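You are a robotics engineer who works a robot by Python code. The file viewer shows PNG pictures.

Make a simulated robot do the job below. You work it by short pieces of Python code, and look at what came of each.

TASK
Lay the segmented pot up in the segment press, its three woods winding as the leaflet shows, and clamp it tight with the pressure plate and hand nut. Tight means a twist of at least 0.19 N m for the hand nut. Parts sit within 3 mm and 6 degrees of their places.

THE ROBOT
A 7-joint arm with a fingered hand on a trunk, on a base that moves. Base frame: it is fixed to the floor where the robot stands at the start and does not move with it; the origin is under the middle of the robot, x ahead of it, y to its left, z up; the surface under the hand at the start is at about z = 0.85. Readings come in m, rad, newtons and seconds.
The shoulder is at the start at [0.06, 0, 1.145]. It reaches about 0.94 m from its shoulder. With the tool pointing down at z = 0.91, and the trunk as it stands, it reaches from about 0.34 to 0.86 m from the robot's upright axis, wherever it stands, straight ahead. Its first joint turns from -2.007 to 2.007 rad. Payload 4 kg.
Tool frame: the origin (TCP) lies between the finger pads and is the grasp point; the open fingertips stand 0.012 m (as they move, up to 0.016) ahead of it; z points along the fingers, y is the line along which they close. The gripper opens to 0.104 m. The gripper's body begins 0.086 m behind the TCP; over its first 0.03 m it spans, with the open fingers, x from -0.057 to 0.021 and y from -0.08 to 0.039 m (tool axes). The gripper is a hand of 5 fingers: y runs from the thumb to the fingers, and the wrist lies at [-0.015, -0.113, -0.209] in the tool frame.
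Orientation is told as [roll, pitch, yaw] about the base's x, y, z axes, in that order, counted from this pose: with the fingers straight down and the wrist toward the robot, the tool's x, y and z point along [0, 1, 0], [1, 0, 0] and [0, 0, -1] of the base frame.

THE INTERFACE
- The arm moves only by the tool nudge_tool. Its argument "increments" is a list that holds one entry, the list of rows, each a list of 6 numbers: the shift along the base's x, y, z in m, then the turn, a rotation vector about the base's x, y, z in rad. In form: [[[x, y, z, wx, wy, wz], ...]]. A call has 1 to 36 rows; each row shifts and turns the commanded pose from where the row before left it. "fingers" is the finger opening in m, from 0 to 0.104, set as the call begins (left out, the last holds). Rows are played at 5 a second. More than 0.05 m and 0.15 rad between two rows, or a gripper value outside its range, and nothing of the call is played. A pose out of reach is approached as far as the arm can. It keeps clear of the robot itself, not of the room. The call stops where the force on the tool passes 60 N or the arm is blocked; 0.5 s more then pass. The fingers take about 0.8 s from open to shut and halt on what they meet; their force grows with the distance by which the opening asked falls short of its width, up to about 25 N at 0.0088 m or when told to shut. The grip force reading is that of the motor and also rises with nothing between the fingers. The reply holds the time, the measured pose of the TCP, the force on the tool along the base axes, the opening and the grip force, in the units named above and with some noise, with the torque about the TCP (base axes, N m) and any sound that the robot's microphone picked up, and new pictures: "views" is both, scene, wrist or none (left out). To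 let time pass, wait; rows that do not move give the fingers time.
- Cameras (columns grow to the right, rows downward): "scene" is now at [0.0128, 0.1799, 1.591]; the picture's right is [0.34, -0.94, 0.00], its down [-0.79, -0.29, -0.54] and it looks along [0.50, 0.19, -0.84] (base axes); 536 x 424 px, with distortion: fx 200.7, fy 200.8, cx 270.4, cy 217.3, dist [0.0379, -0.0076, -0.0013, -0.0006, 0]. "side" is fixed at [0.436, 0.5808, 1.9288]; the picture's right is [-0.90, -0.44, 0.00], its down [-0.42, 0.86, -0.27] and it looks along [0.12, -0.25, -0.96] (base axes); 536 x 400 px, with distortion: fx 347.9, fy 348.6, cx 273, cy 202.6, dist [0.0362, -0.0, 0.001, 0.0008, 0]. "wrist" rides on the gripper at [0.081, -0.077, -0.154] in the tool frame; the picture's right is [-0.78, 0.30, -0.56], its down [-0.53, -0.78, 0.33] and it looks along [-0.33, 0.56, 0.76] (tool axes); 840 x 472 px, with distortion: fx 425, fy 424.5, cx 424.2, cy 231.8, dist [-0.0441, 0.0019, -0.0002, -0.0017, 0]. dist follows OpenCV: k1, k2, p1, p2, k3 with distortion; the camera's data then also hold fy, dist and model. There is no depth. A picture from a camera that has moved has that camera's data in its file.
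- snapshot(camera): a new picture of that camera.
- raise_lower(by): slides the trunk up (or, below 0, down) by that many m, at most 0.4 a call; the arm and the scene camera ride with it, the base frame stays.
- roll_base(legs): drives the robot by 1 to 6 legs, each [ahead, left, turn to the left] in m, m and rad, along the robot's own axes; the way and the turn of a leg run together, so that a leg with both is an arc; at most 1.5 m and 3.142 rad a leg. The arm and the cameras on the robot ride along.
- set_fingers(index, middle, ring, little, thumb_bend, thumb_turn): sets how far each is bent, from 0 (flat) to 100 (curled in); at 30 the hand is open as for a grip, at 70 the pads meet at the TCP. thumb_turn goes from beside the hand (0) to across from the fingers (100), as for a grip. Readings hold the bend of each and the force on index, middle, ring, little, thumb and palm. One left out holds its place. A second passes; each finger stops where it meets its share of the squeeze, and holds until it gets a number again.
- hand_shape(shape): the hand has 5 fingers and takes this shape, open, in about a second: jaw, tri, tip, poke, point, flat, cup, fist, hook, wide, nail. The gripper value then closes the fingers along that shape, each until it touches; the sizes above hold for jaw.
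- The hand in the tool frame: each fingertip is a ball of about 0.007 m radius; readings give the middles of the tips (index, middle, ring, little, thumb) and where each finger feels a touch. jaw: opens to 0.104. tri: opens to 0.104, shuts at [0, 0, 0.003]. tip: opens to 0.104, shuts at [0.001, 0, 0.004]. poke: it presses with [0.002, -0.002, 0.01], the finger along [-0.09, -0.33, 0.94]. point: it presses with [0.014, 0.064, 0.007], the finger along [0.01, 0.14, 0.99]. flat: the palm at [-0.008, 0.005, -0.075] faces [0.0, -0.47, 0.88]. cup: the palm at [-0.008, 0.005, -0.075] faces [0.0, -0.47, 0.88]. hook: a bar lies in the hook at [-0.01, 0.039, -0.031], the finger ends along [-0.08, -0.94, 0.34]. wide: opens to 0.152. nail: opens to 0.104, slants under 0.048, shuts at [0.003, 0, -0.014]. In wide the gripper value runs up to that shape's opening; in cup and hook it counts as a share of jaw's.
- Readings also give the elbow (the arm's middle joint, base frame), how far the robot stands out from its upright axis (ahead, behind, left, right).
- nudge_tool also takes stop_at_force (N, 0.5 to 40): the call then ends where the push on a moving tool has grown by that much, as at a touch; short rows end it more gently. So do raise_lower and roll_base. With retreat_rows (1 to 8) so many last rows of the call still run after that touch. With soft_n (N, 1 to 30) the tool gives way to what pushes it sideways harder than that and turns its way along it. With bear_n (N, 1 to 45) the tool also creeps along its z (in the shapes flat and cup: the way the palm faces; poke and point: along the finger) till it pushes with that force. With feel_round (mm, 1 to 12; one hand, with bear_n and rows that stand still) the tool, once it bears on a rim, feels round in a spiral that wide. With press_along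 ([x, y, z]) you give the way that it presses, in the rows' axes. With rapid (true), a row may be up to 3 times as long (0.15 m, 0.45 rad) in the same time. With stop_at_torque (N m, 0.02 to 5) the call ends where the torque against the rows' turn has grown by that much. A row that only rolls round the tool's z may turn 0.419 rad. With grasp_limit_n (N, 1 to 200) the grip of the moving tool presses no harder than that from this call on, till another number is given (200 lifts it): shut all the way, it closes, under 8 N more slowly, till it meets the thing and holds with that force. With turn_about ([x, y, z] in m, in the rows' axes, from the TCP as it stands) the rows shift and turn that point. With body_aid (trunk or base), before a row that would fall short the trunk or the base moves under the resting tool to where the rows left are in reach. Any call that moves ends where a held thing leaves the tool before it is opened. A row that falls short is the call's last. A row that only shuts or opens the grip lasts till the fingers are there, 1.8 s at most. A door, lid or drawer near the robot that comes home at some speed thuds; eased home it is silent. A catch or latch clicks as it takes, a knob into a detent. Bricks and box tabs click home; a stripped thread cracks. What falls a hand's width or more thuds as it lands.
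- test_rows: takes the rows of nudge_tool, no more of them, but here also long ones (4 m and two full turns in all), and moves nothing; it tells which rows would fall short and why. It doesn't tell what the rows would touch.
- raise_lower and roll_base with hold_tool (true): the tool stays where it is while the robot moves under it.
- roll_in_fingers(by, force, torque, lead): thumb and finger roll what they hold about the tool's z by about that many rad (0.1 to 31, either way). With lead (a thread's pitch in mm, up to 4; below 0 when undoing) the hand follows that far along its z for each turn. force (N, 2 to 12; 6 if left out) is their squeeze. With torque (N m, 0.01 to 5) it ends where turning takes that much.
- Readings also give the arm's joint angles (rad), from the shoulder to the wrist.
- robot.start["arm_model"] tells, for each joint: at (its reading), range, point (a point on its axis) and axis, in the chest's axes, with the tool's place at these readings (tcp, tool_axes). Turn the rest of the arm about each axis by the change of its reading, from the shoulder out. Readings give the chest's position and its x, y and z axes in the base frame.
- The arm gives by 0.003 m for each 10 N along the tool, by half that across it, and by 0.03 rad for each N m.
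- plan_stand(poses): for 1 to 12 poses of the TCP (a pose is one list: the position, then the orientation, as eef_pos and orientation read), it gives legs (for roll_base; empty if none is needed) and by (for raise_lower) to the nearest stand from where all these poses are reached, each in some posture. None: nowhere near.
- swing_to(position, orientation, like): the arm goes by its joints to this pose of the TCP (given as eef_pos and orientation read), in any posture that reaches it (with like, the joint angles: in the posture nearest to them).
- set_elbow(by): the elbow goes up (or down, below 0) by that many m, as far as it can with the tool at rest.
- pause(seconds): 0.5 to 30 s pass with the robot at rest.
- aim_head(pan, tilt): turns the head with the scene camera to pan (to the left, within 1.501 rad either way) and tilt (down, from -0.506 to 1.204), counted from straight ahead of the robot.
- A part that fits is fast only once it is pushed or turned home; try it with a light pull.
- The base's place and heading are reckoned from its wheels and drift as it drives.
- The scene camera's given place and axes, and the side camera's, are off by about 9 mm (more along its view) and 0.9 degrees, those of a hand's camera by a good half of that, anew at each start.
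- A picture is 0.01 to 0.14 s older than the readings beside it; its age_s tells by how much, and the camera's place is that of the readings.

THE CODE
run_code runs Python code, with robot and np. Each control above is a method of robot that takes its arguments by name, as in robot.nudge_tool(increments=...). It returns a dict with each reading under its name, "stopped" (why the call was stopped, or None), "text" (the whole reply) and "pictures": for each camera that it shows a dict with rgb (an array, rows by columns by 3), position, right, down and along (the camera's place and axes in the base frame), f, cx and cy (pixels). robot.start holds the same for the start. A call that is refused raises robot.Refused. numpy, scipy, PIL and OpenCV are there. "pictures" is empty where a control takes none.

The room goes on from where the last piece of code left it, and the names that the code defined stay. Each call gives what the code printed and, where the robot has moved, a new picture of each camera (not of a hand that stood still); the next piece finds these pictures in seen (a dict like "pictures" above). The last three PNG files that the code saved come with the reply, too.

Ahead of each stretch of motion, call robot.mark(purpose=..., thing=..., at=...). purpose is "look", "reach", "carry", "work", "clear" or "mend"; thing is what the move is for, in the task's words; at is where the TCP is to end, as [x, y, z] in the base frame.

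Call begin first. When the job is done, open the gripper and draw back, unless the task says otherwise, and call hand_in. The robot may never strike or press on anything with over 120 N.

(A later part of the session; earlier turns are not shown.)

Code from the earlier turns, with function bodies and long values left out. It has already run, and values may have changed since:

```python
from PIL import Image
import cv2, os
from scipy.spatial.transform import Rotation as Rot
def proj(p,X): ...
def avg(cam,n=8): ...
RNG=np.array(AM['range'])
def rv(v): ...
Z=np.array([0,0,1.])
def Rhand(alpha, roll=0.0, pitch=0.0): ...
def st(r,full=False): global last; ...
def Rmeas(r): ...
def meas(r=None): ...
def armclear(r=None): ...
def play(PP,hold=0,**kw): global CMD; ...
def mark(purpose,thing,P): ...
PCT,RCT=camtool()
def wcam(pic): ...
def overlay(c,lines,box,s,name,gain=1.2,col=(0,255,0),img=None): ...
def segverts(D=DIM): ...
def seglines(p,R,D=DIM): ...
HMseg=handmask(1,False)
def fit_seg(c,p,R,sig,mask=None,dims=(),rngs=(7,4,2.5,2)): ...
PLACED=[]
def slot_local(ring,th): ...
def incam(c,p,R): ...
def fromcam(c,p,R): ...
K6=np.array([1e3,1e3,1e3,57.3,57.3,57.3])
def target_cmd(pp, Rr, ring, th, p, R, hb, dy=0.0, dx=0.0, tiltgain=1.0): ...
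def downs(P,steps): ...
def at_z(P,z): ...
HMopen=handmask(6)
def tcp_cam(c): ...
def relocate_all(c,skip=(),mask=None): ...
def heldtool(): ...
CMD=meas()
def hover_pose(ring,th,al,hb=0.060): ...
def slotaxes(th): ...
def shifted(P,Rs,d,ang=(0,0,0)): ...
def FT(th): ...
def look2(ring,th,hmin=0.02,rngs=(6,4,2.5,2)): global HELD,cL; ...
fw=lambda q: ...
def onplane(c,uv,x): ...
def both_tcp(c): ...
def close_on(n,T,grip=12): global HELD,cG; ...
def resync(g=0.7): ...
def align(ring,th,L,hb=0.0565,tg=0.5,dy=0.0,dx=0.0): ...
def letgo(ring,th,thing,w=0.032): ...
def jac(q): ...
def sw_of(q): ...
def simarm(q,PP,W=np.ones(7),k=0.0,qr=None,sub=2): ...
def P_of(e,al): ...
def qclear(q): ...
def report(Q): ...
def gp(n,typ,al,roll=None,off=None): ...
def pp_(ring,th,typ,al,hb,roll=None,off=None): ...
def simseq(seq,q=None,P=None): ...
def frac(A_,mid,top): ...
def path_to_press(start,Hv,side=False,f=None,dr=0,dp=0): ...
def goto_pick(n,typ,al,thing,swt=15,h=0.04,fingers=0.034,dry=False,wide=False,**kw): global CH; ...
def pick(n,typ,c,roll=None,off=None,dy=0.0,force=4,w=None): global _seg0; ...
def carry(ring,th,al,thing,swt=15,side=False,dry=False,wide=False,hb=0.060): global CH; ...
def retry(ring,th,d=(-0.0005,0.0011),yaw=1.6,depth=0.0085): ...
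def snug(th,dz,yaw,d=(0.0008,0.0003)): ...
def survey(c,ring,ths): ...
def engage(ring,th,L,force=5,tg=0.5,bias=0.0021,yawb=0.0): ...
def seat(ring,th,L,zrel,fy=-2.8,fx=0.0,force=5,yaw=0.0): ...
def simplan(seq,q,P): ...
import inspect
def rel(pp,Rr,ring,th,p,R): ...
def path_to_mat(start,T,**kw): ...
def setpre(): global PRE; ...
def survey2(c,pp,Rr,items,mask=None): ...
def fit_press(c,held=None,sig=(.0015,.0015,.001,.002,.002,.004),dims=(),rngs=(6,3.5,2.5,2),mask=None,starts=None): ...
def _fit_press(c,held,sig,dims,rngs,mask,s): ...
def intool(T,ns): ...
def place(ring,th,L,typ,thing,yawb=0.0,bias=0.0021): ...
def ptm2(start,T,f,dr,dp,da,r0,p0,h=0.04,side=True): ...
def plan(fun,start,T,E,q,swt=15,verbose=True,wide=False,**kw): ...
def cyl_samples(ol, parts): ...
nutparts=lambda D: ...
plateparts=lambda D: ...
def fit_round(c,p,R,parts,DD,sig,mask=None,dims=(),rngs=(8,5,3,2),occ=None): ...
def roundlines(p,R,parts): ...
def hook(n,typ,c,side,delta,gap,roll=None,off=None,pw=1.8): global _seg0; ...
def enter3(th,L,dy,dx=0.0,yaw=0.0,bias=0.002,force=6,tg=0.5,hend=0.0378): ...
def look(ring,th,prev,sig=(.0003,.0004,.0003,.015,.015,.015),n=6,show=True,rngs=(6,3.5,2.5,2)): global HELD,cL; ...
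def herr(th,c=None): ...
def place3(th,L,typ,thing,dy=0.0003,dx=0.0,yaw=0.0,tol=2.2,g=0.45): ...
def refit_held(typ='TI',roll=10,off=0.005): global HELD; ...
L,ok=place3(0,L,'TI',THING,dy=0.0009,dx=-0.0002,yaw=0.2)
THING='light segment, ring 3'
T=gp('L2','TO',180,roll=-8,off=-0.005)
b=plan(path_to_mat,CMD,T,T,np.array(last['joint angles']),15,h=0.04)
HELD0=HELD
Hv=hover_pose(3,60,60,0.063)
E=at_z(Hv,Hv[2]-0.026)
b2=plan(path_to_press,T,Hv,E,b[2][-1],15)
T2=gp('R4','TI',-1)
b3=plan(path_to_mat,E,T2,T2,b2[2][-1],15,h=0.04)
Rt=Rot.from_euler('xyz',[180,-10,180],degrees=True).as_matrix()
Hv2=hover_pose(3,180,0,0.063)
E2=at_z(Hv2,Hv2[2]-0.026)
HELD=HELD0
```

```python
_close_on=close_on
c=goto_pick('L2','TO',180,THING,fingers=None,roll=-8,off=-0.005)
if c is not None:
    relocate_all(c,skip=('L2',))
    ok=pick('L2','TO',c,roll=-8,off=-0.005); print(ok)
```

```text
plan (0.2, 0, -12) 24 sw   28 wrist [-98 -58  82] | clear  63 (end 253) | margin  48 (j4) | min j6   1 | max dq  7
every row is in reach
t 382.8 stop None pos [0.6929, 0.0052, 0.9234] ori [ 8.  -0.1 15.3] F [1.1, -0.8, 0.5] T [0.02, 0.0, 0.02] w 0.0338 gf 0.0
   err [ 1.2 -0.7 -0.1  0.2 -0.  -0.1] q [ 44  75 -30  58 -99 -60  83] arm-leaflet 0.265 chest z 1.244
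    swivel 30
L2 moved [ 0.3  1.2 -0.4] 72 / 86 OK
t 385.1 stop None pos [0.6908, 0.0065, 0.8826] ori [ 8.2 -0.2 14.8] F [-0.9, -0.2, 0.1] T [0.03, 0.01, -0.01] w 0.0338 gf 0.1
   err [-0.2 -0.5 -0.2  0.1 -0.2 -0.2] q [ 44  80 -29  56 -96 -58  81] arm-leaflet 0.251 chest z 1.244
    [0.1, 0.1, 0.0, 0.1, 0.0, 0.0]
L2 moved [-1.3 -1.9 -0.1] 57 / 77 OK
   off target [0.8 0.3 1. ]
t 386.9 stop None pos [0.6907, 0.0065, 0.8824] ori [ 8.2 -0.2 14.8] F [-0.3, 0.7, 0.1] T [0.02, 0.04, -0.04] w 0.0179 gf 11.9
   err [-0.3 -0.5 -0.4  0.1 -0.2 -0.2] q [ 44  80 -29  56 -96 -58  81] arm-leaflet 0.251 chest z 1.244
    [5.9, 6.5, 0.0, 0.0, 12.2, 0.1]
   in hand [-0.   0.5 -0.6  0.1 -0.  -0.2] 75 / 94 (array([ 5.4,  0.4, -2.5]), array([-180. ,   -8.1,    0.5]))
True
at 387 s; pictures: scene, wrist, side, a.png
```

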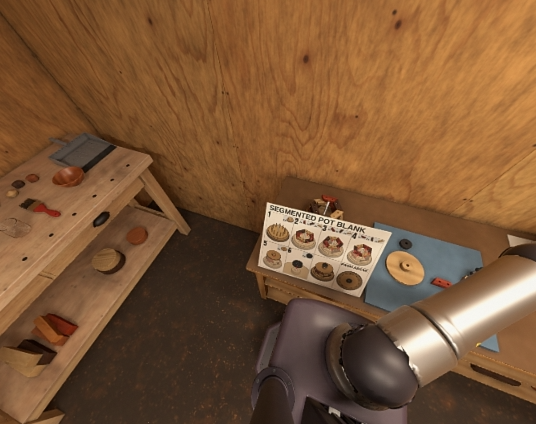

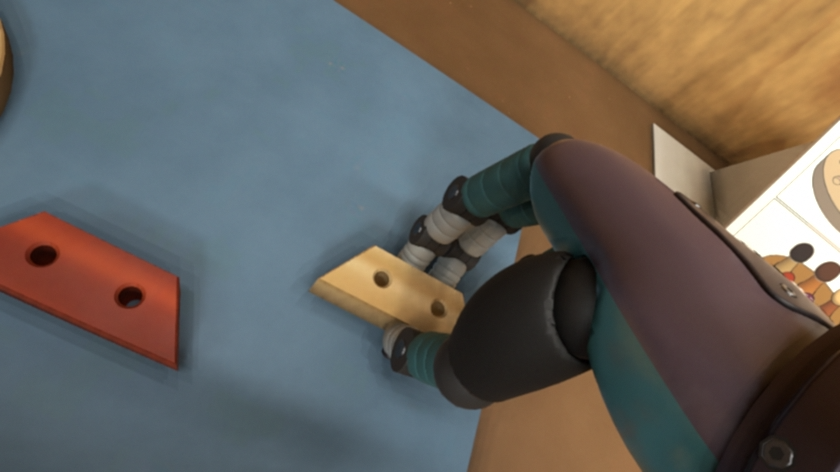

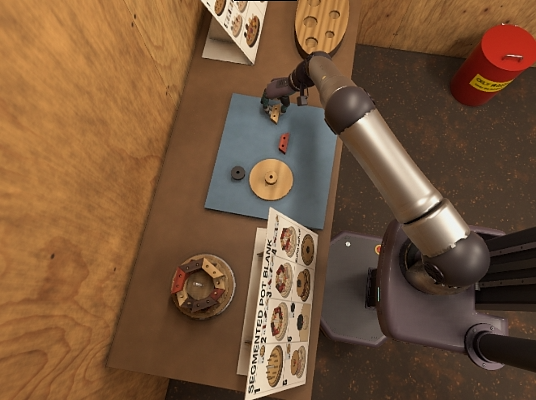

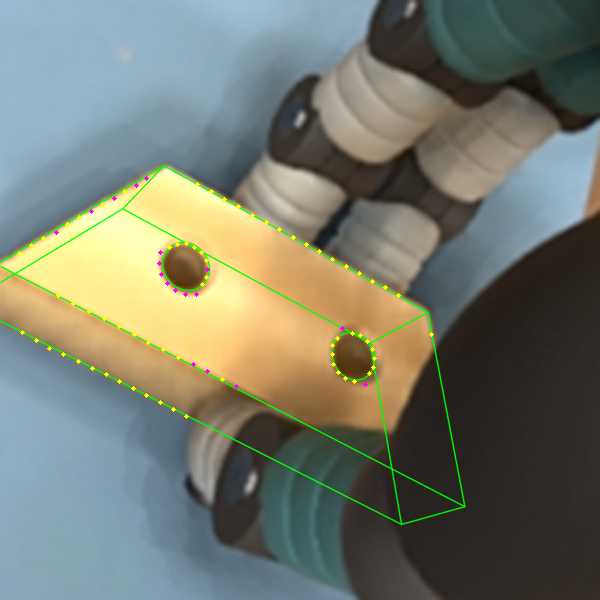

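```python
L=carry(3,60,60,THING,hb=0.063)
if L is not None: survey2(cL,L[0],L[1],[(3,0),(3,120),(3,240),(3,300)])
```

```text
plan (0.5, -12, 0) 25 sw   13 wrist [-12  92 152] | clear  79 (end  92) | margin  20 (j6) | min j6   2 | max dq 12
every row is in reach
t 392.9 stop None pos [0.6443, 0.6679, 0.9651] ori [   8.    -0.3 -103.7] F [-0.3, -0.2, -0.4] T [0.05, -0.01, -0.03] w 0.0179 gf 12.5
   err [-0.6  1.3 -0.5  0.5  0.1 -0.3] q [-33  78 -16  39 -10  92 150] arm-leaflet 0.113 chest z 1.2445
    [5.6, 5.8, 0.1, 0.0, 11.3, 0.1] swivel 15
held [ 0.3 -0.2 -0.1  0.9  0.3  0.2] 85 / 94 | press [-0.85 -1.55  0.84  0.02 -0.05 -0.17] 182 / 327 | off [ 0.2   0.37 60.61] ang [0.54 0.45 0.64]
    (array([ 5.7,  0.7, -2.3]), array([-179.1,   -8.4,    0.3]))
(3, 0) [0.49 0.01 0.2 ] [0.28 0.08 0.02] 83 / 92
(3, 120) [-0.05 -0.25  0.06] [-0.01 -0.   -0.49] 6 / 8
(3, 240) [0.09 0.   1.34] [-0.22  0.12 -0.2 ] 50 / 57
(3, 300) [ 0.8  -0.16  1.86] [-0.1  -0.06  0.27] 76 / 90
at 393 s; pictures: scene, wrist, side, a.png
```

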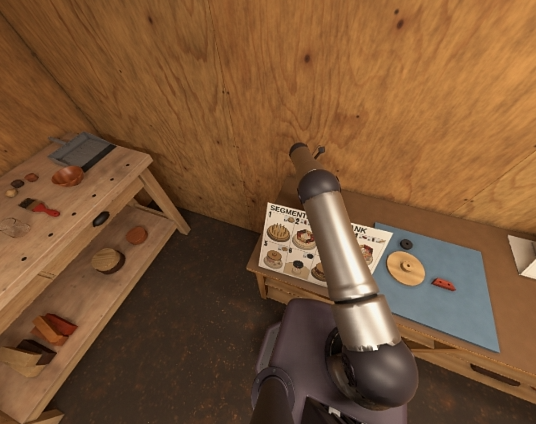

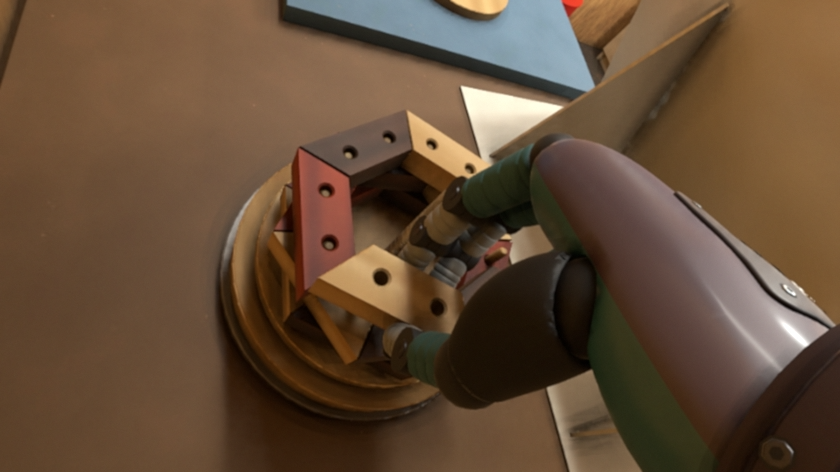

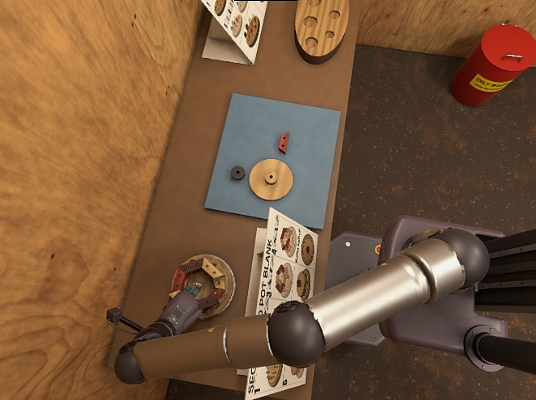

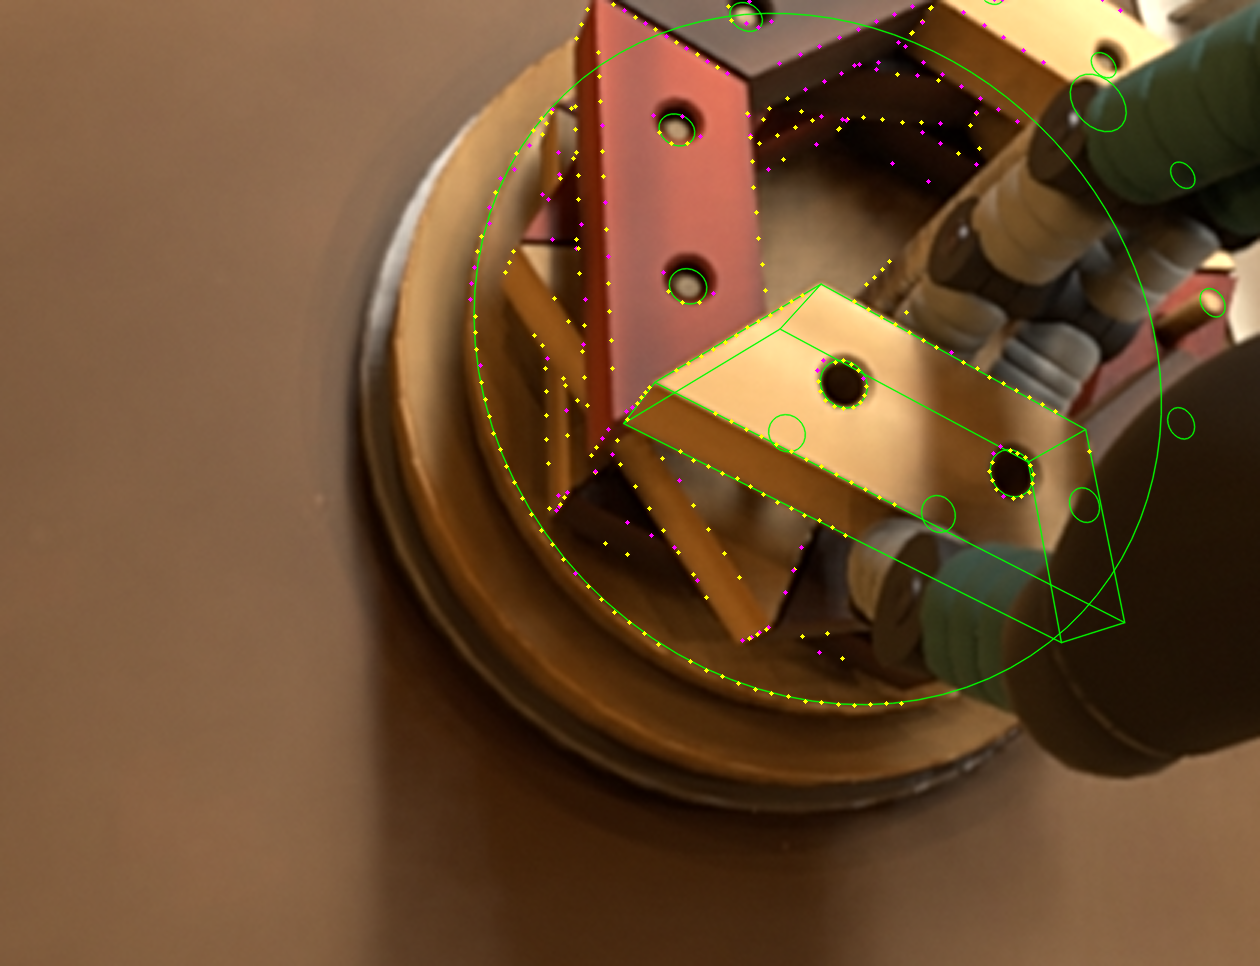

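```python
L,ok=place3(60,L,'TO',THING,dy=0.0012,dx=0.0003,yaw=0.0); print(ok)
```

```text
play [-0.6 -0.1 -0.5]
   corr [ 0.   0.9 -2.8 -0.6 -0.2 -0.3]
t 395.2 stop stopped in row 9: the force on the tool changed by as much as was asked; the commanded pose now lies on the row's line, as far along as the tool got pos [0.6443, 0.668, 0.9553] ori [   8.4   -0.7 -104.4] F [-2.1, 0.1, 1.7] T [-0.03, -0.03, -0.03] w 0.0197 gf 12.4
t: 395.2
   err [-0.8 -0.4 12.5  0.5 -0.1 -0.4] q [-33  79 -17  37 -10  92 151] arm-leaflet 0.104 chest z 1.2444
   F,T (array([-2.1, -0.4,  1.7]), array([-0.02, -0.04, -0.03])) [6.4, 6.3, 0.0, 0.0, 12.5, 0.0] swivel 15
held [-0.8 -0.7 -0.  -0.6 -1.1 -1.1] 78 / 91 | off [ 0.56 -0.91 50.33] ang [-0.36 -1.18 -1.  ]
not down
False
at 395 s; pictures: scene, wrist, side, a.png
```

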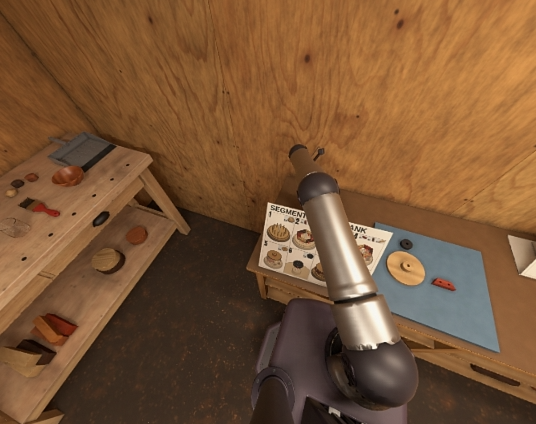

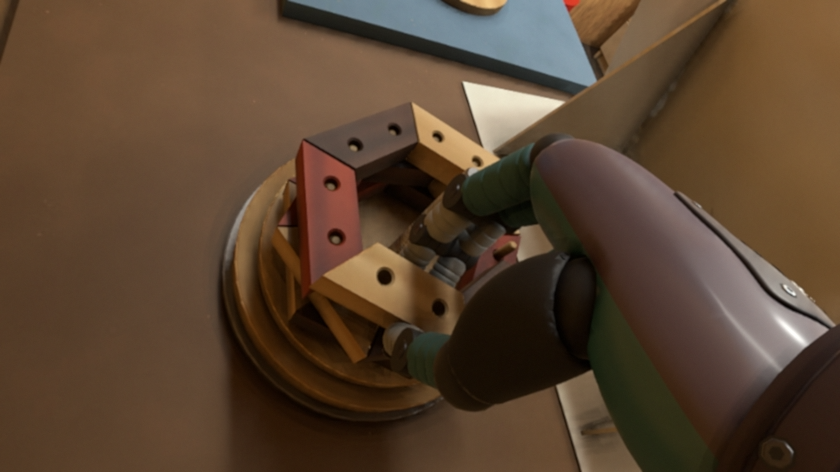

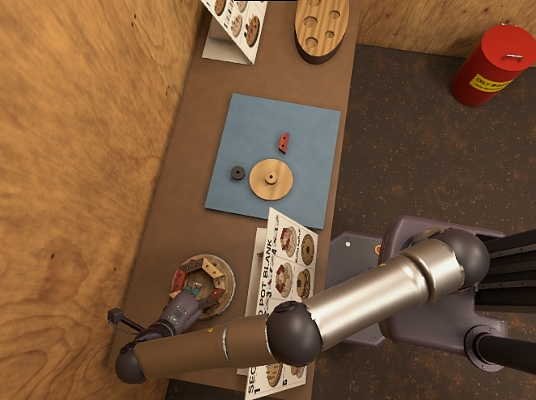

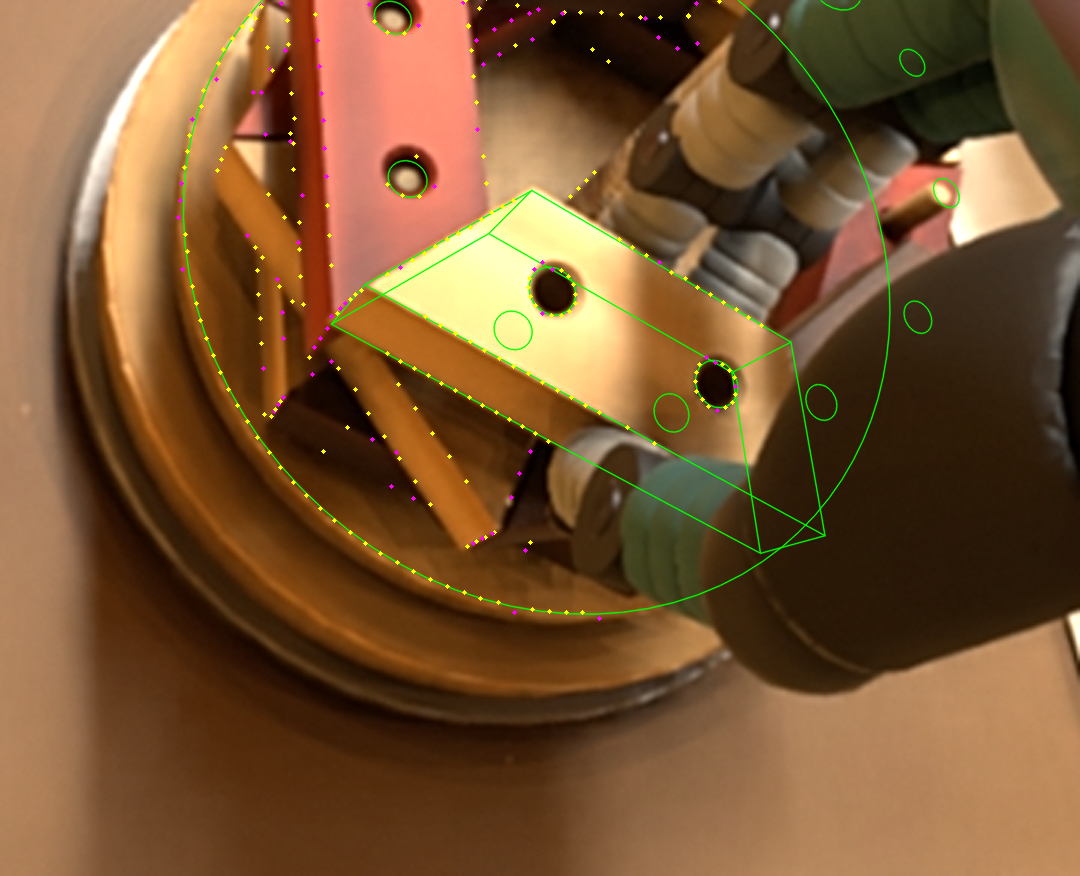

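```python
Rs=slotaxes(60); T1=shifted(CMD,Rs,[-0.0013,0.0008,0.0003],(0,0,0.9)); mark('carry',THING,at_z(CMD,CMD[2]-0.013))
r=play(np.array([CMD,T1]+downs(T1,[0.001,0.001,0.0015,0.002,0.0025,0.0025,0.002])),stop_at_force=6,hold=1); print(FT(60),r['finger forces'])
L=look2(3,60,0.052)
```

```text
t 397.3 stop stopped in row 8: the force on the tool changed by as much as was asked; the commanded pose now lies on the row's line, as far along as the tool got pos [0.6418, 0.6684, 0.9538] ori [   8.4   -0.9 -103.9] F [-0.8, -0.4, 2.6] T [-0.06, -0.02, -0.02] w 0.0203 gf 11.9
t: 397.3
   err [-1.4 -0.7 10.7 -0.4  0.  -0.2] q [-33  79 -17  37 -10  92 150] arm-leaflet 0.102 chest z 1.2443
(array([-0.7, -0.6,  2.6]), array([-0.05, -0.03, -0.02])) [6.4, 6.5, 0.0, 0.1, 12.4, 0.1]
held [-0.6 -0.4 -0.1 -0.6 -1.1 -0.6] 70 / 89 | off [-1.75 -0.97 48.2 ] ang [-1.05 -2.12 -1.05]
at 397 s; pictures: scene, wrist, side, a.png
```

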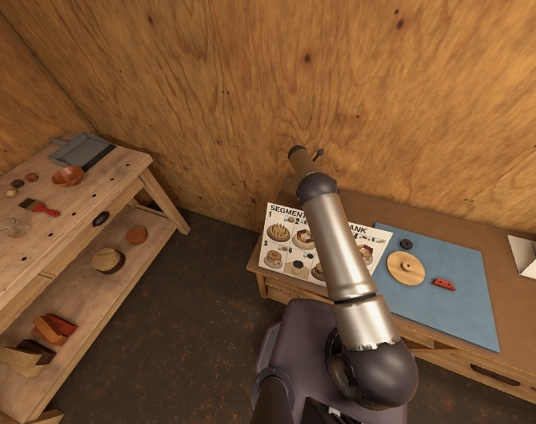

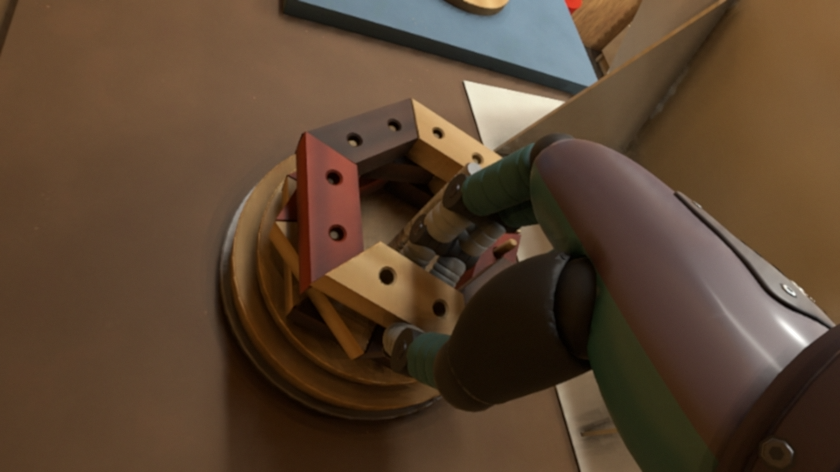

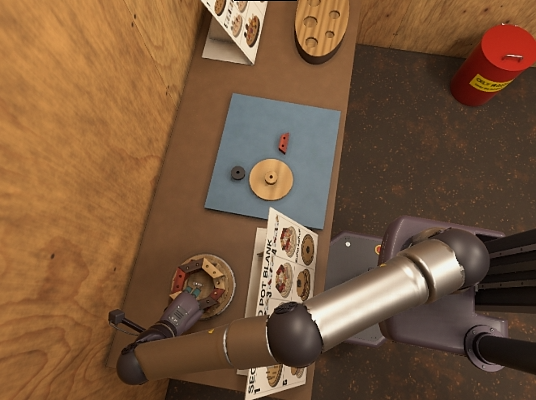

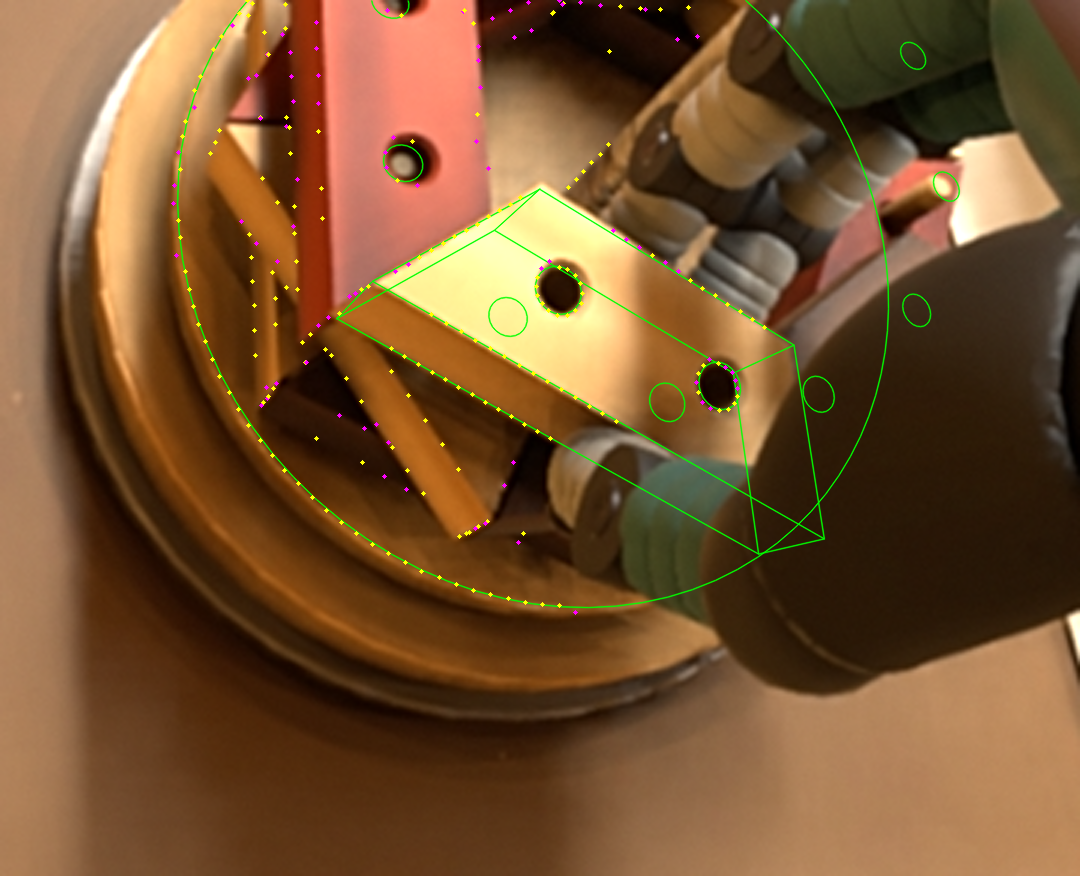

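```python
c=wcam(avg('wrist',12)); p,R=fromcam(c,*HELD)
PLACED.remove((3,0)); 
pp,Rr,Dp,ip=fit_press(c,(p,R),sig=(.003,.003,.001,.002,.002,.003)); PLACED.append((3,0)); print(np.round(ip['x']*K6,2),ip['good'],ip['n'])
p,R,D,i1=fit_seg(c,p,R,[.002,.002,.002,.03,.03,.03],HMseg,rngs=(5,3,2)); print('held',[np.round(x,2) for x in rel(pp,Rr,3,60,p,R)],i1['good'],i1['n'],np.round(i1['sd']*K6,2)); HELD=incam(c,p,R); print(heldtool())
mk=HMopen.copy(); V8=np.vstack([p+segverts()@R.T,p+(segverts()-Z*0.018)@R.T]); cv2.fillConvexPoly(mk,cv2.convexHull(np.round(proj(c,V8)).astype(np.int32)),1); mk=cv2.dilate(mk,np.ones((3,3),np.uint8))
ps,Rs_=slot_local(3,0); best=None
for a in (0,-0.03,-0.06,0.03):
  for dz in (0,0.0015):
    p0,R0,D,i0=fit_seg(c,pp+Rr@ps+Z*dz,Rr@Rs_@rv([0,a,0]),[.001,.001,.002,.05,.05,.02],mk,rngs=(5,3,2))
    print([np.round(x,2) for x in rel(pp,Rr,3,0,p0,R0)],i0['good'],i0['n'])
    if best is None or i0['good']>best[0]: best=(i0['good'],p0,R0)
box=(270,90,480,360)
Image.fromarray(overlay(c,seglines(p,R)+seglines(best[1],best[2]),box,4,None,1.5)).save('a.png'); Image.fromarray(overlay(c,[],(285,230,405,340),9,None,1.8)).save('b.png')
```

```text
[ 0.07  0.32  3.62 -0.03  0.02 -0.15] 182 280
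held [array([-0.77, -0.83, 48.87]), array([-1.58, -4.94, -0.29])] 84 94 [0.24 0.3  0.62 0.45 0.87 0.38]
(array([ 4.5,  1.2, -3.2]), array([179.1,  -3.5,   1.2]))
[array([ 0.7 , -0.35, 36.44]), array([ 3.85, -2.82, -0.04])] 102 120
[array([ 0.53, -0.29, 36.68]), array([ 3.84, -2.52, -0.11])] 101 123
[array([ 0.83, -0.39, 36.27]), array([ 3.84, -3.02,  0.02])] 101 121
[array([ 0.68, -0.33, 36.49]), array([ 3.85, -2.87, -0.03])] 101 120
[array([ 0.93, -0.43, 36.15]), array([ 3.82, -3.18,  0.07])] 101 121
[array([ 0.8 , -0.37, 36.33]), array([ 3.84, -3.06,  0.03])] 101 121
[array([ 0.59, -0.31, 36.56]), array([ 3.85, -2.66, -0.09])] 102 120
[array([ 0.4 , -0.25, 36.81]), array([ 3.86, -2.32, -0.18])] 101 123
at 397 s; pictures: a.png, b.png
```

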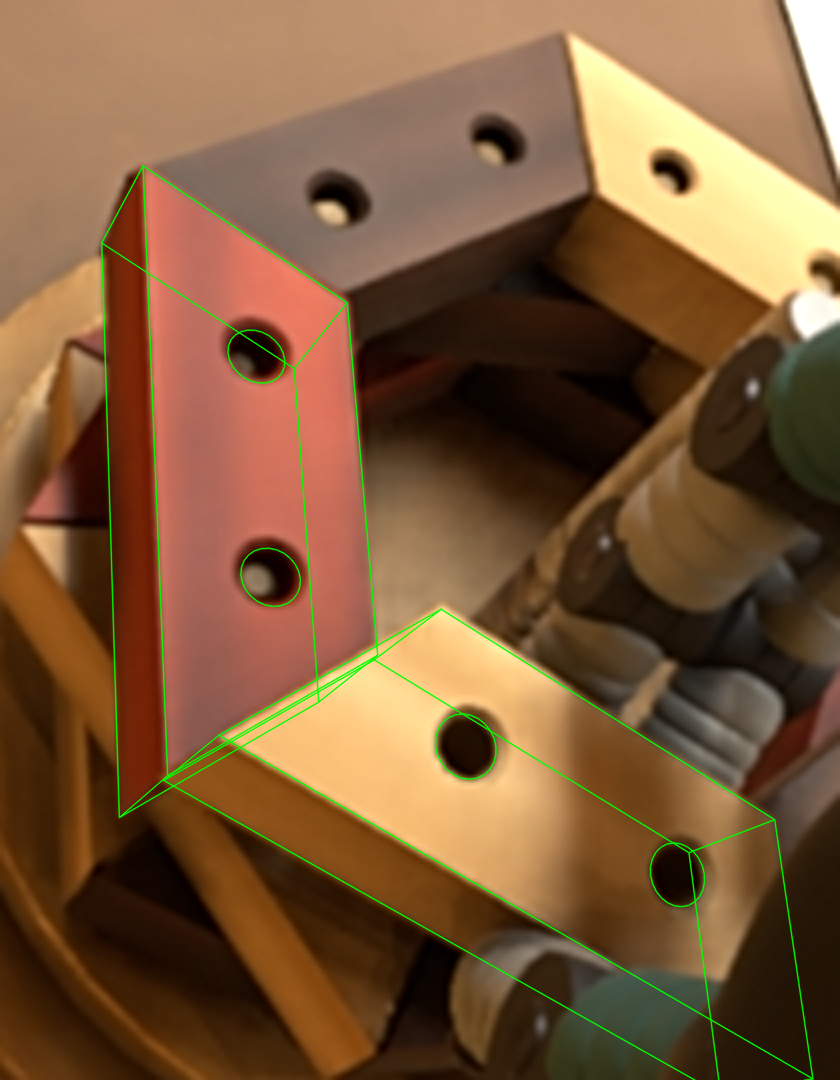

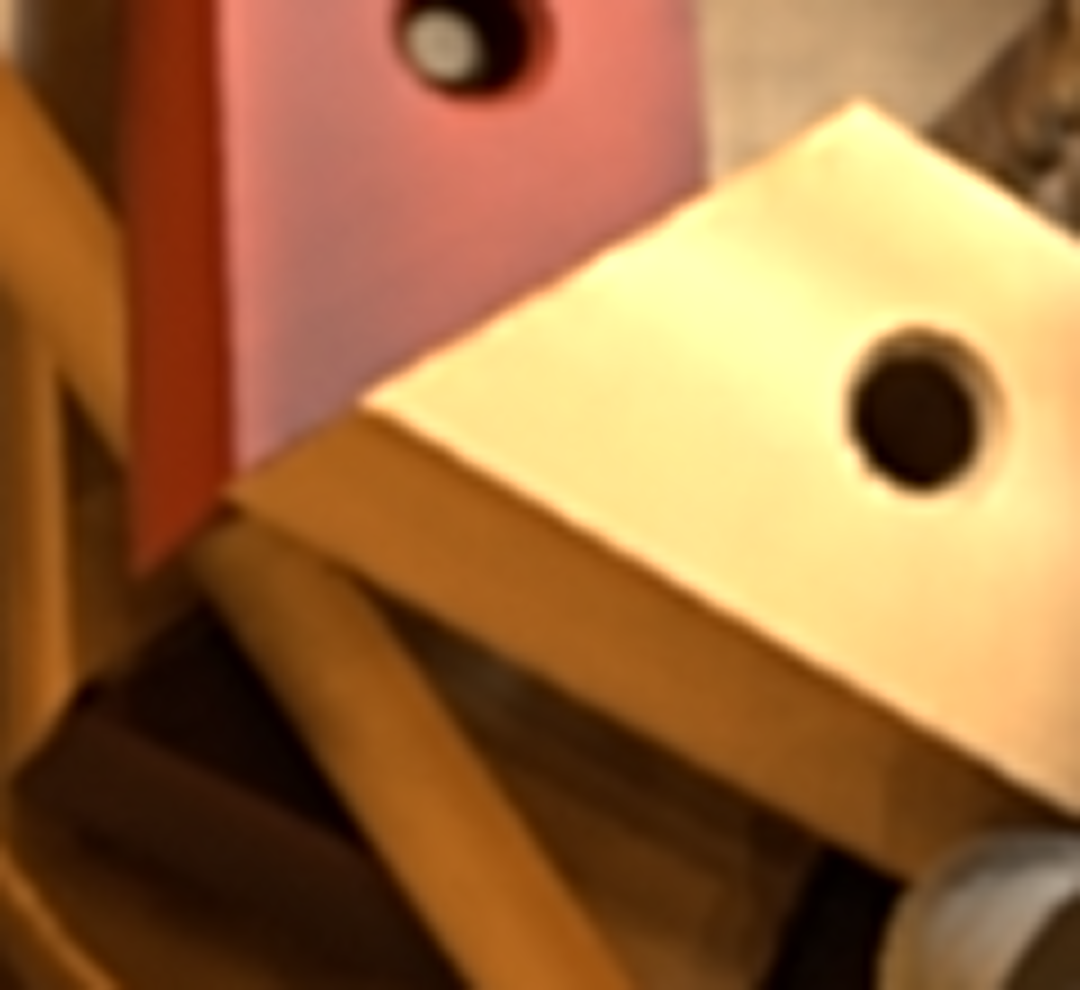

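```python
resync(); T1=target_cmd(pp,Rr,3,60,p,R,0.0568,dy=0.0012,dx=-0.0002,tiltgain=0.95); print(np.round((T1-CMD)*[1e3,1e3,1e3,1,1,1],1))
mark('mend',THING,T1); D_=T1-CMD; up=np.r_[0,0,D_[2],0,0,0]; rest=D_-up
r=play(np.array([CMD,CMD+up*0.3,CMD+up*0.65+rest*0.35,CMD+up*0.9+rest*0.7,T1]),stop_at_force=8); print(FT(60),r['finger forces'])
def look3(th,nb,show=True):
    global HELD,cL
    c=cL=wcam(avg('wrist',12)); p,R=fromcam(c,*HELD)
    p,R,D,i1=fit_seg(c,p,R,[.001,.001,.001,.03,.04,.03],HMseg,rngs=(5,3,2)); HELD=incam(c,p,R); print('held',i1['good'],i1['n'],heldtool())
    mk=HMopen.copy(); V8=np.vstack([p+segverts()@R.T,p+(segverts()-Z*0.018)@R.T]); cv2.fillConvexPoly(mk,cv2.convexHull(np.round(proj(c,V8)).astype(np.int32)),1); mk=cv2.dilate(mk,np.ones((3,3),np.uint8))
    for sz in (0.0003,0.002,0.0006):
        pp,Rr,Dp,ip=fit_press(c,(p,R),sig=(.003,.003,sz,.002,.002,.003)); d,an=rel(pp,Rr,3,th,p,R); print('  press',np.round(ip['x']*K6,2),ip['good'],ip['n'],'off',np.round(d,2),np.round(an,2))
    ls=seglines(p,R)
    for t in nb:
        ps,Rs_=slot_local(3,t); p0,R0,D,i0=fit_seg(c,pp+Rr@ps,Rr@Rs_,[.001,.001,.002,.03,.03,.02],mk,rngs=(5,3,2)); print('  nb',t,[np.round(x,2) for x in rel(pp,Rr,3,t,p0,R0)],i0['good'],i0['n']); ls+=seglines(p0,R0)
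    if show: Image.fromarray(overlay(c,ls,(270,90,520,400),3,None,1.5)).save('a.png'); Image.fromarray(overlay(c,[],(285,220,415,340),8,None,1.8)).save('b.png')
    return pp,Rr,p,R,d,an
L=look3(60,[0,300])
```

```text
[ 2.   1.2  8.6  0.4  4.1 -2.8]
t 398.8 stop None pos [0.6453, 0.6705, 0.961] ori [   3.7    0.9 -103.5] F [-0.7, 0.6, 0.6] T [0.01, 0.0, -0.01] w 0.0183 gf 11.9
   err [ 1.5  0.9 -1.4 -0.4  0.6  3.8] q [-31  79 -15  36  -8  94 146] arm-leaflet -0.004 chest z 1.2445
(array([-0.8,  0.4,  0.6]), array([ 0.01,  0.  , -0.01])) [5.1, 6.1, 0.0, 0.0, 11.1, 0.0]
held 86 100 (array([ 5.3,  1.6, -3.3]), array([-178.7,   -4.1,    1.4]))
  press [ 0.1  -1.79  0.94 -0.02 -0.07 -0.07] 199 324 off [ 0.56  2.37 57.5 ] [ 2.27  0.56 -0.15]
  press [ 0.38 -1.06  2.75 -0.02  0.06 -0.07] 213 329 off [ 0.44  1.59 55.73] [ 2.31  0.44 -0.14]
  press [ 0.29 -1.43  2.06 -0.06  0.03 -0.06] 218 330 off [ 0.46  1.96 56.44] [ 2.33  0.47 -0.16]
  nb 0 [array([ 0.56, -0.15, 35.02]), array([ 1.18, -0.55,  0.18])] 100 117
  nb 300 [array([ 1.13, -0.06, 36.06]), array([-1.26, -2.71, -0.93])] 96 121
at 399 s; pictures: scene, wrist, side, a.png, b.png
```

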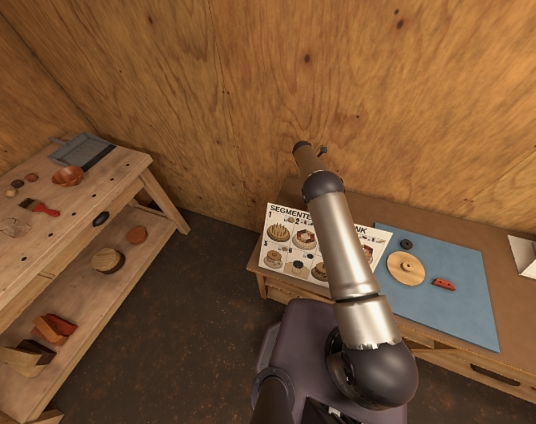

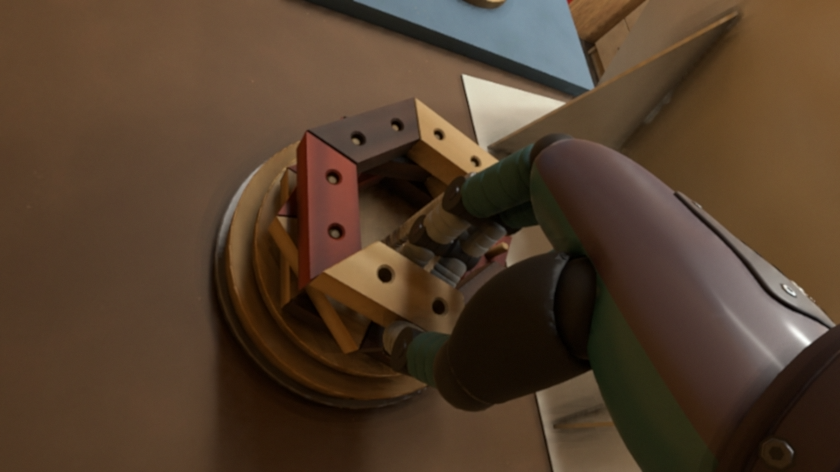

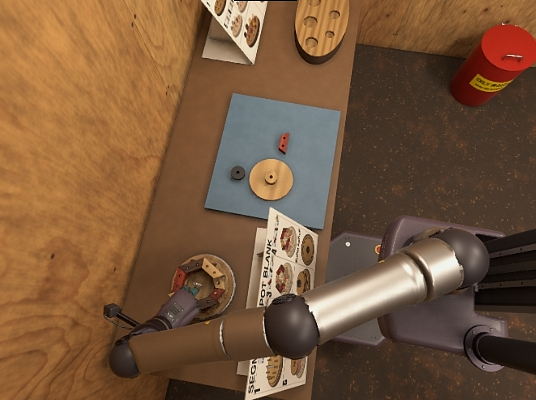

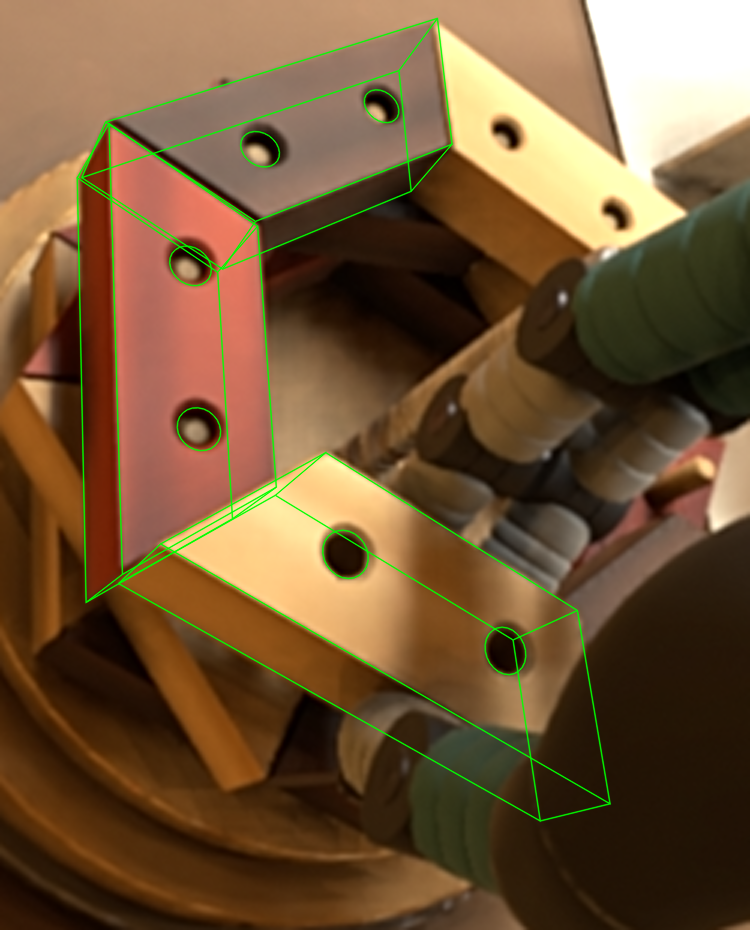

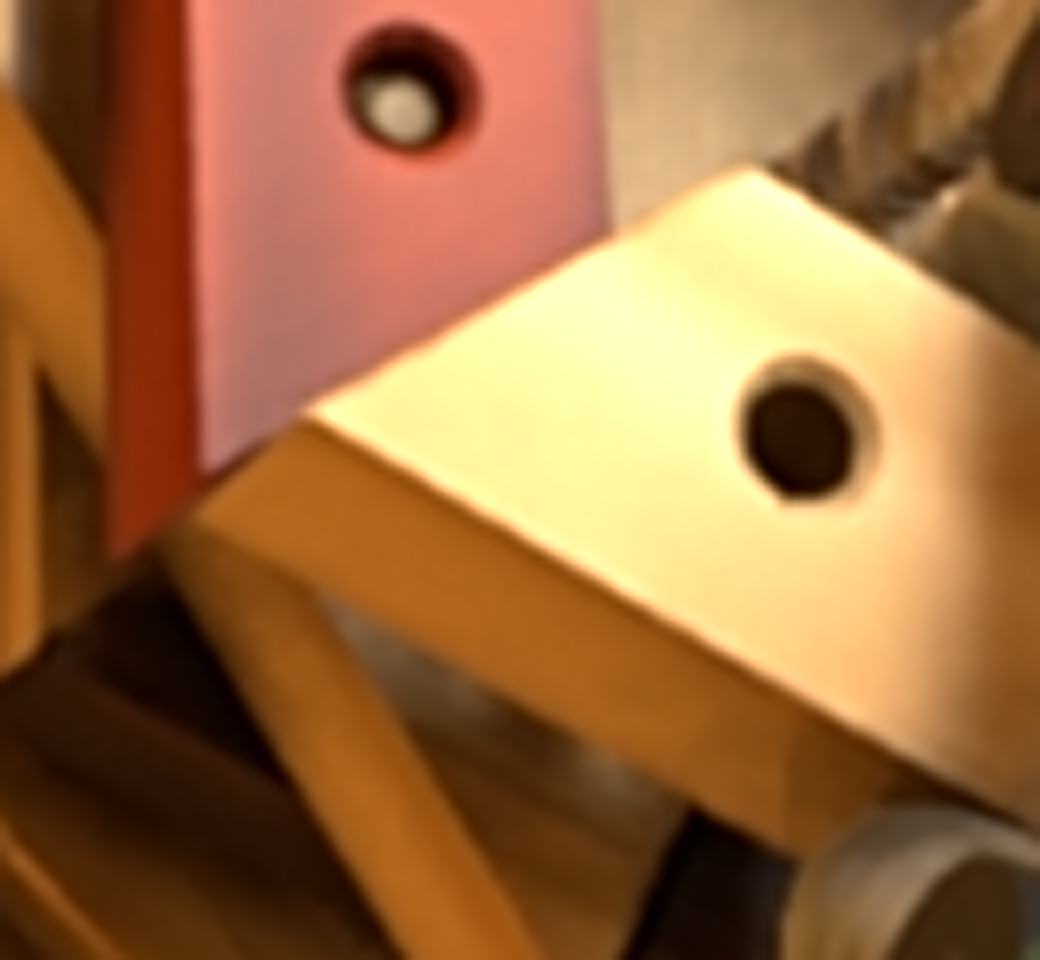

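```python
print(last['text']); print(CMD,meas(),tcp_cam(cL))
print([ (k,type(globals()[k]).__name__) for k in ('WT','U','V','Z','TH','Rt','T','D_','up','rest','a','dz','mk','V8','ls','best','Rs','b','E')])
```

```text
t: 398.8
eef_pos: [0.6453, 0.6705, 0.961]
orientation: [0.064, 0.016, -1.807]
contact_force: [-0.7, 0.6, 0.6]
torque: [0.01, 0.0, -0.01]
gripper_width: 0.0183
gripper_force: 11.9
shape: tri
bend: [62.0, 63.0, 100.0, 100.0, 62.0, 100.0]
finger forces: [5.1, 6.1, 0.0, 0.0, 11.1, 0.0]
fingertips: [[0.0087, 0.0161, 0.005], [-0.0093, 0.0158, 0.0036], [-0.0249, -0.0032, -0.0661], [-0.0371, -0.0065, -0.0711], [0.0007, -0.018, 0.0029]]
touch: [[0.0088, 0.012, 0.0042], [-0.0091, 0.0121, 0.0036], -, -, [0.0017, -0.0128, 0.0035]]
joint angles: [-0.539, 1.377, -0.26, 0.621, -0.148, 1.637, 2.552]
elbow: [0.384, 0.5847, 1.3109]
joints allow a turn about the tool's z of: [0.524, -5.236]
trunk travel left (down, up): [-0.824, 0.166]
robot x, y, heading: [0.0878, 0.3202, 0.271]
stands out: [0.717, 0.276, 0.359, 0.276]
chest position: [0.0915, 0.3252, 1.2445]
chest axes: [[0.9631, 0.2692, -0.0022], [-0.2692, 0.9631, -0.0018], [0.0016, 0.0023, 1.0]]
head pan, tilt: [0.353, 1.002]
[ 0.6438  0.6696  0.9624 61.1198 -4.3436 -3.6897] [ 0.6453  0.6705  0.961  60.6835 -3.7876  0.0617] [  0.6463   0.6674   0.9616  45.6317 174.0103   4.679 ]
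[('WT', 'ndarray'), ('U', 'ndarray'), ('V', 'ndarray'), ('Z', 'ndarray'), ('TH', 'float64'), ('Rt', 'ndarray'), ('T', 'ndarray'), ('D_', 'ndarray'), ('up', 'ndarray'), ('rest', 'ndarray'), ('a', 'float'), ('dz', 'float'), ('mk', 'ndarray'), ('V8', 'ndarray'), ('ls', 'list'), ('best', 'tuple'), ('Rs', 'ndarray'), ('b', 'tuple'), ('E', 'ndarray')]
at 399 s; pictures: none, as the robot has not moved
```

```python
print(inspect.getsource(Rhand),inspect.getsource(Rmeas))
import types,dis
used={}
def walk(co,name):
    for ins in dis.get_instructions(co):
        if ins.opname=='LOAD_GLOBAL': used.setdefault(ins.argval,set()).add(name)
    for k in co.co_consts:
        if isinstance(k,types.CodeType): walk(k,name)
for k_,v_ in list(globals().items()):
    if isinstance(v_,types.FunctionType) and v_.__globals__ is globals(): walk(v_.__code__,k_)
print({k:sorted(v)[:4] for k,v in used.items() if k in globals() and not callable(globals()[k]) and not isinstance(globals()[k],types.ModuleType)})
R0=np.array([[0,1,0],[1,0,0],[0,0,-1.]]).T
print(meas(),tcp_cam(cL),armclear())
```

```text
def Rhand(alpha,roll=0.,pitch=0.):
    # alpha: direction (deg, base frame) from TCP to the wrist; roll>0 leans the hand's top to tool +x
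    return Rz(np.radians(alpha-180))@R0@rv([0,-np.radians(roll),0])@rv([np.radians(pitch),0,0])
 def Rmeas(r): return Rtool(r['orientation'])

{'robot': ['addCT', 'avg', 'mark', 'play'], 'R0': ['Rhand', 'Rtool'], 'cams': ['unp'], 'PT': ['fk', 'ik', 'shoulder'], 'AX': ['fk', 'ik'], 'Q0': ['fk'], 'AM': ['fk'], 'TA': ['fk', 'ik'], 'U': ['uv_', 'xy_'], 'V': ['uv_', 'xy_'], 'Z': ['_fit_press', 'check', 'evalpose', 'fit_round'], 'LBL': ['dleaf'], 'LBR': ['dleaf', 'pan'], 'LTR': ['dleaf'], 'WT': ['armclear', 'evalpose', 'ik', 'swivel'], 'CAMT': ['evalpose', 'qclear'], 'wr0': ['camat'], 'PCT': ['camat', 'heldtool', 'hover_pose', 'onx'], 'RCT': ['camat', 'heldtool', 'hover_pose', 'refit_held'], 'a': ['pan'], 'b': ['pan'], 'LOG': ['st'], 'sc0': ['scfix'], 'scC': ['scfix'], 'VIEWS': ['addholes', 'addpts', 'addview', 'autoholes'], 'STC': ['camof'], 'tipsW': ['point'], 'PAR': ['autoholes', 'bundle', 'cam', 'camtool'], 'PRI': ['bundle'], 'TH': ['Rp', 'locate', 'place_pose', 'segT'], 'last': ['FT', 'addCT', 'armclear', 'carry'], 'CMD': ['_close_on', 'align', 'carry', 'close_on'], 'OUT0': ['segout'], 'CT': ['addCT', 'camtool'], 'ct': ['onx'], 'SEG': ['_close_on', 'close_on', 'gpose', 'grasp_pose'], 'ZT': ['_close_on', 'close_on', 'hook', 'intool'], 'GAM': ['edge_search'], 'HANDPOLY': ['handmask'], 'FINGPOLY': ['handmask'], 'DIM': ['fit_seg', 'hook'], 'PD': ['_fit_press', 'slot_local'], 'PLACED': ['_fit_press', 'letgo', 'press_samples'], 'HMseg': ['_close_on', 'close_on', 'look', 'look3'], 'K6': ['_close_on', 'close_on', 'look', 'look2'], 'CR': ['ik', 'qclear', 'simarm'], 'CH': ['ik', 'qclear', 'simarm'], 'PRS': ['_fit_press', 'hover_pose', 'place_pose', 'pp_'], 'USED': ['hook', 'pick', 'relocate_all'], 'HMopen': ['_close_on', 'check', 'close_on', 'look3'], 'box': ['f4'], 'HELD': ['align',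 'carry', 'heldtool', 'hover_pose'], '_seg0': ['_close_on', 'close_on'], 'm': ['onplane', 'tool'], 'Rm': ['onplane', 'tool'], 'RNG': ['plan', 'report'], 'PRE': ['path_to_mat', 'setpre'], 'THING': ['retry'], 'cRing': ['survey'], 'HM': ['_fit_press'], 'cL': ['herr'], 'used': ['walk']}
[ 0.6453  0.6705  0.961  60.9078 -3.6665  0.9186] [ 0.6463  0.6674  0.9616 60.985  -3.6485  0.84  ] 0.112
at 399 s; pictures: none, as the robot has not moved
```

```python
CMD[3:]=(meas()[3:]+tcp_cam(cL)[3:])/2
Rs=slotaxes(60); T1=shifted(CMD,Rs,[0.0001,-0.0002,-0.0005],(-1.4,-0.3,0.1)); print(np.round((T1-CMD)*[1e3,1e3,1e3,1,1,1],1))
mark('carry',THING,at_z(CMD,0.943))
r=play(np.array([CMD]+downs(T1,[0.0013]*6+[0.002,0.0025,0.0025,0.0025,0.0015])),stop_at_force=5.5,hold=1); print(FT(60),r['finger forces'])
L=look3(60,[0])
```

```text
[ 0.  -0.2 -0.5  0.2 -0.3 -1.4]
t 401.2 stop stopped in row 9: the force on the tool changed by as much as was asked; the commanded pose now lies on the row's line, as far along as the tool got pos [0.645, 0.6692, 0.9548] ori [   4.1   -0.3 -103.5] F [-1.2, -2.2, 3.4] T [-0.02, 0.01, -0.02] w 0.0189 gf 11.8
t: 401.2
   err [ 1.2 -0.2 11.7 -0.1 -0.2  0.2] q [-31  81 -15  33  -9  95 147] arm-leaflet 0.105 chest z 1.2444
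(array([-0.6, -2.4,  3.4]), array([-0.02,  0.  , -0.02])) [6.8, 7.3, 0.0, 0.0, 11.7, 0.0]
held 85 100 (array([ 5.2,  1.5, -3.6]), array([-179.3,   -3.9,    1.1]))
  press [-0.45 -1.09  0.96 -0.01 -0.07 -0.05] 190 326 off [ 1.15  1.27 50.72] [ 0.45 -0.05  0.15]
  press [-0.21 -0.3   2.59  0.02  0.03 -0.09] 211 326 off [ 1.05  0.44 49.09] [ 0.45 -0.16  0.19]
  press [-0.27 -0.64  2.04 -0.03  0.   -0.04] 201 326 off [ 1.08  0.77 49.68] [ 0.49 -0.12  0.14]
  nb 0 [array([ 0.59, -0.22, 35.03]), array([ 0.98, -0.45,  0.13])] 100 117
at 401 s; pictures: scene, wrist, side, a.png, b.png
```

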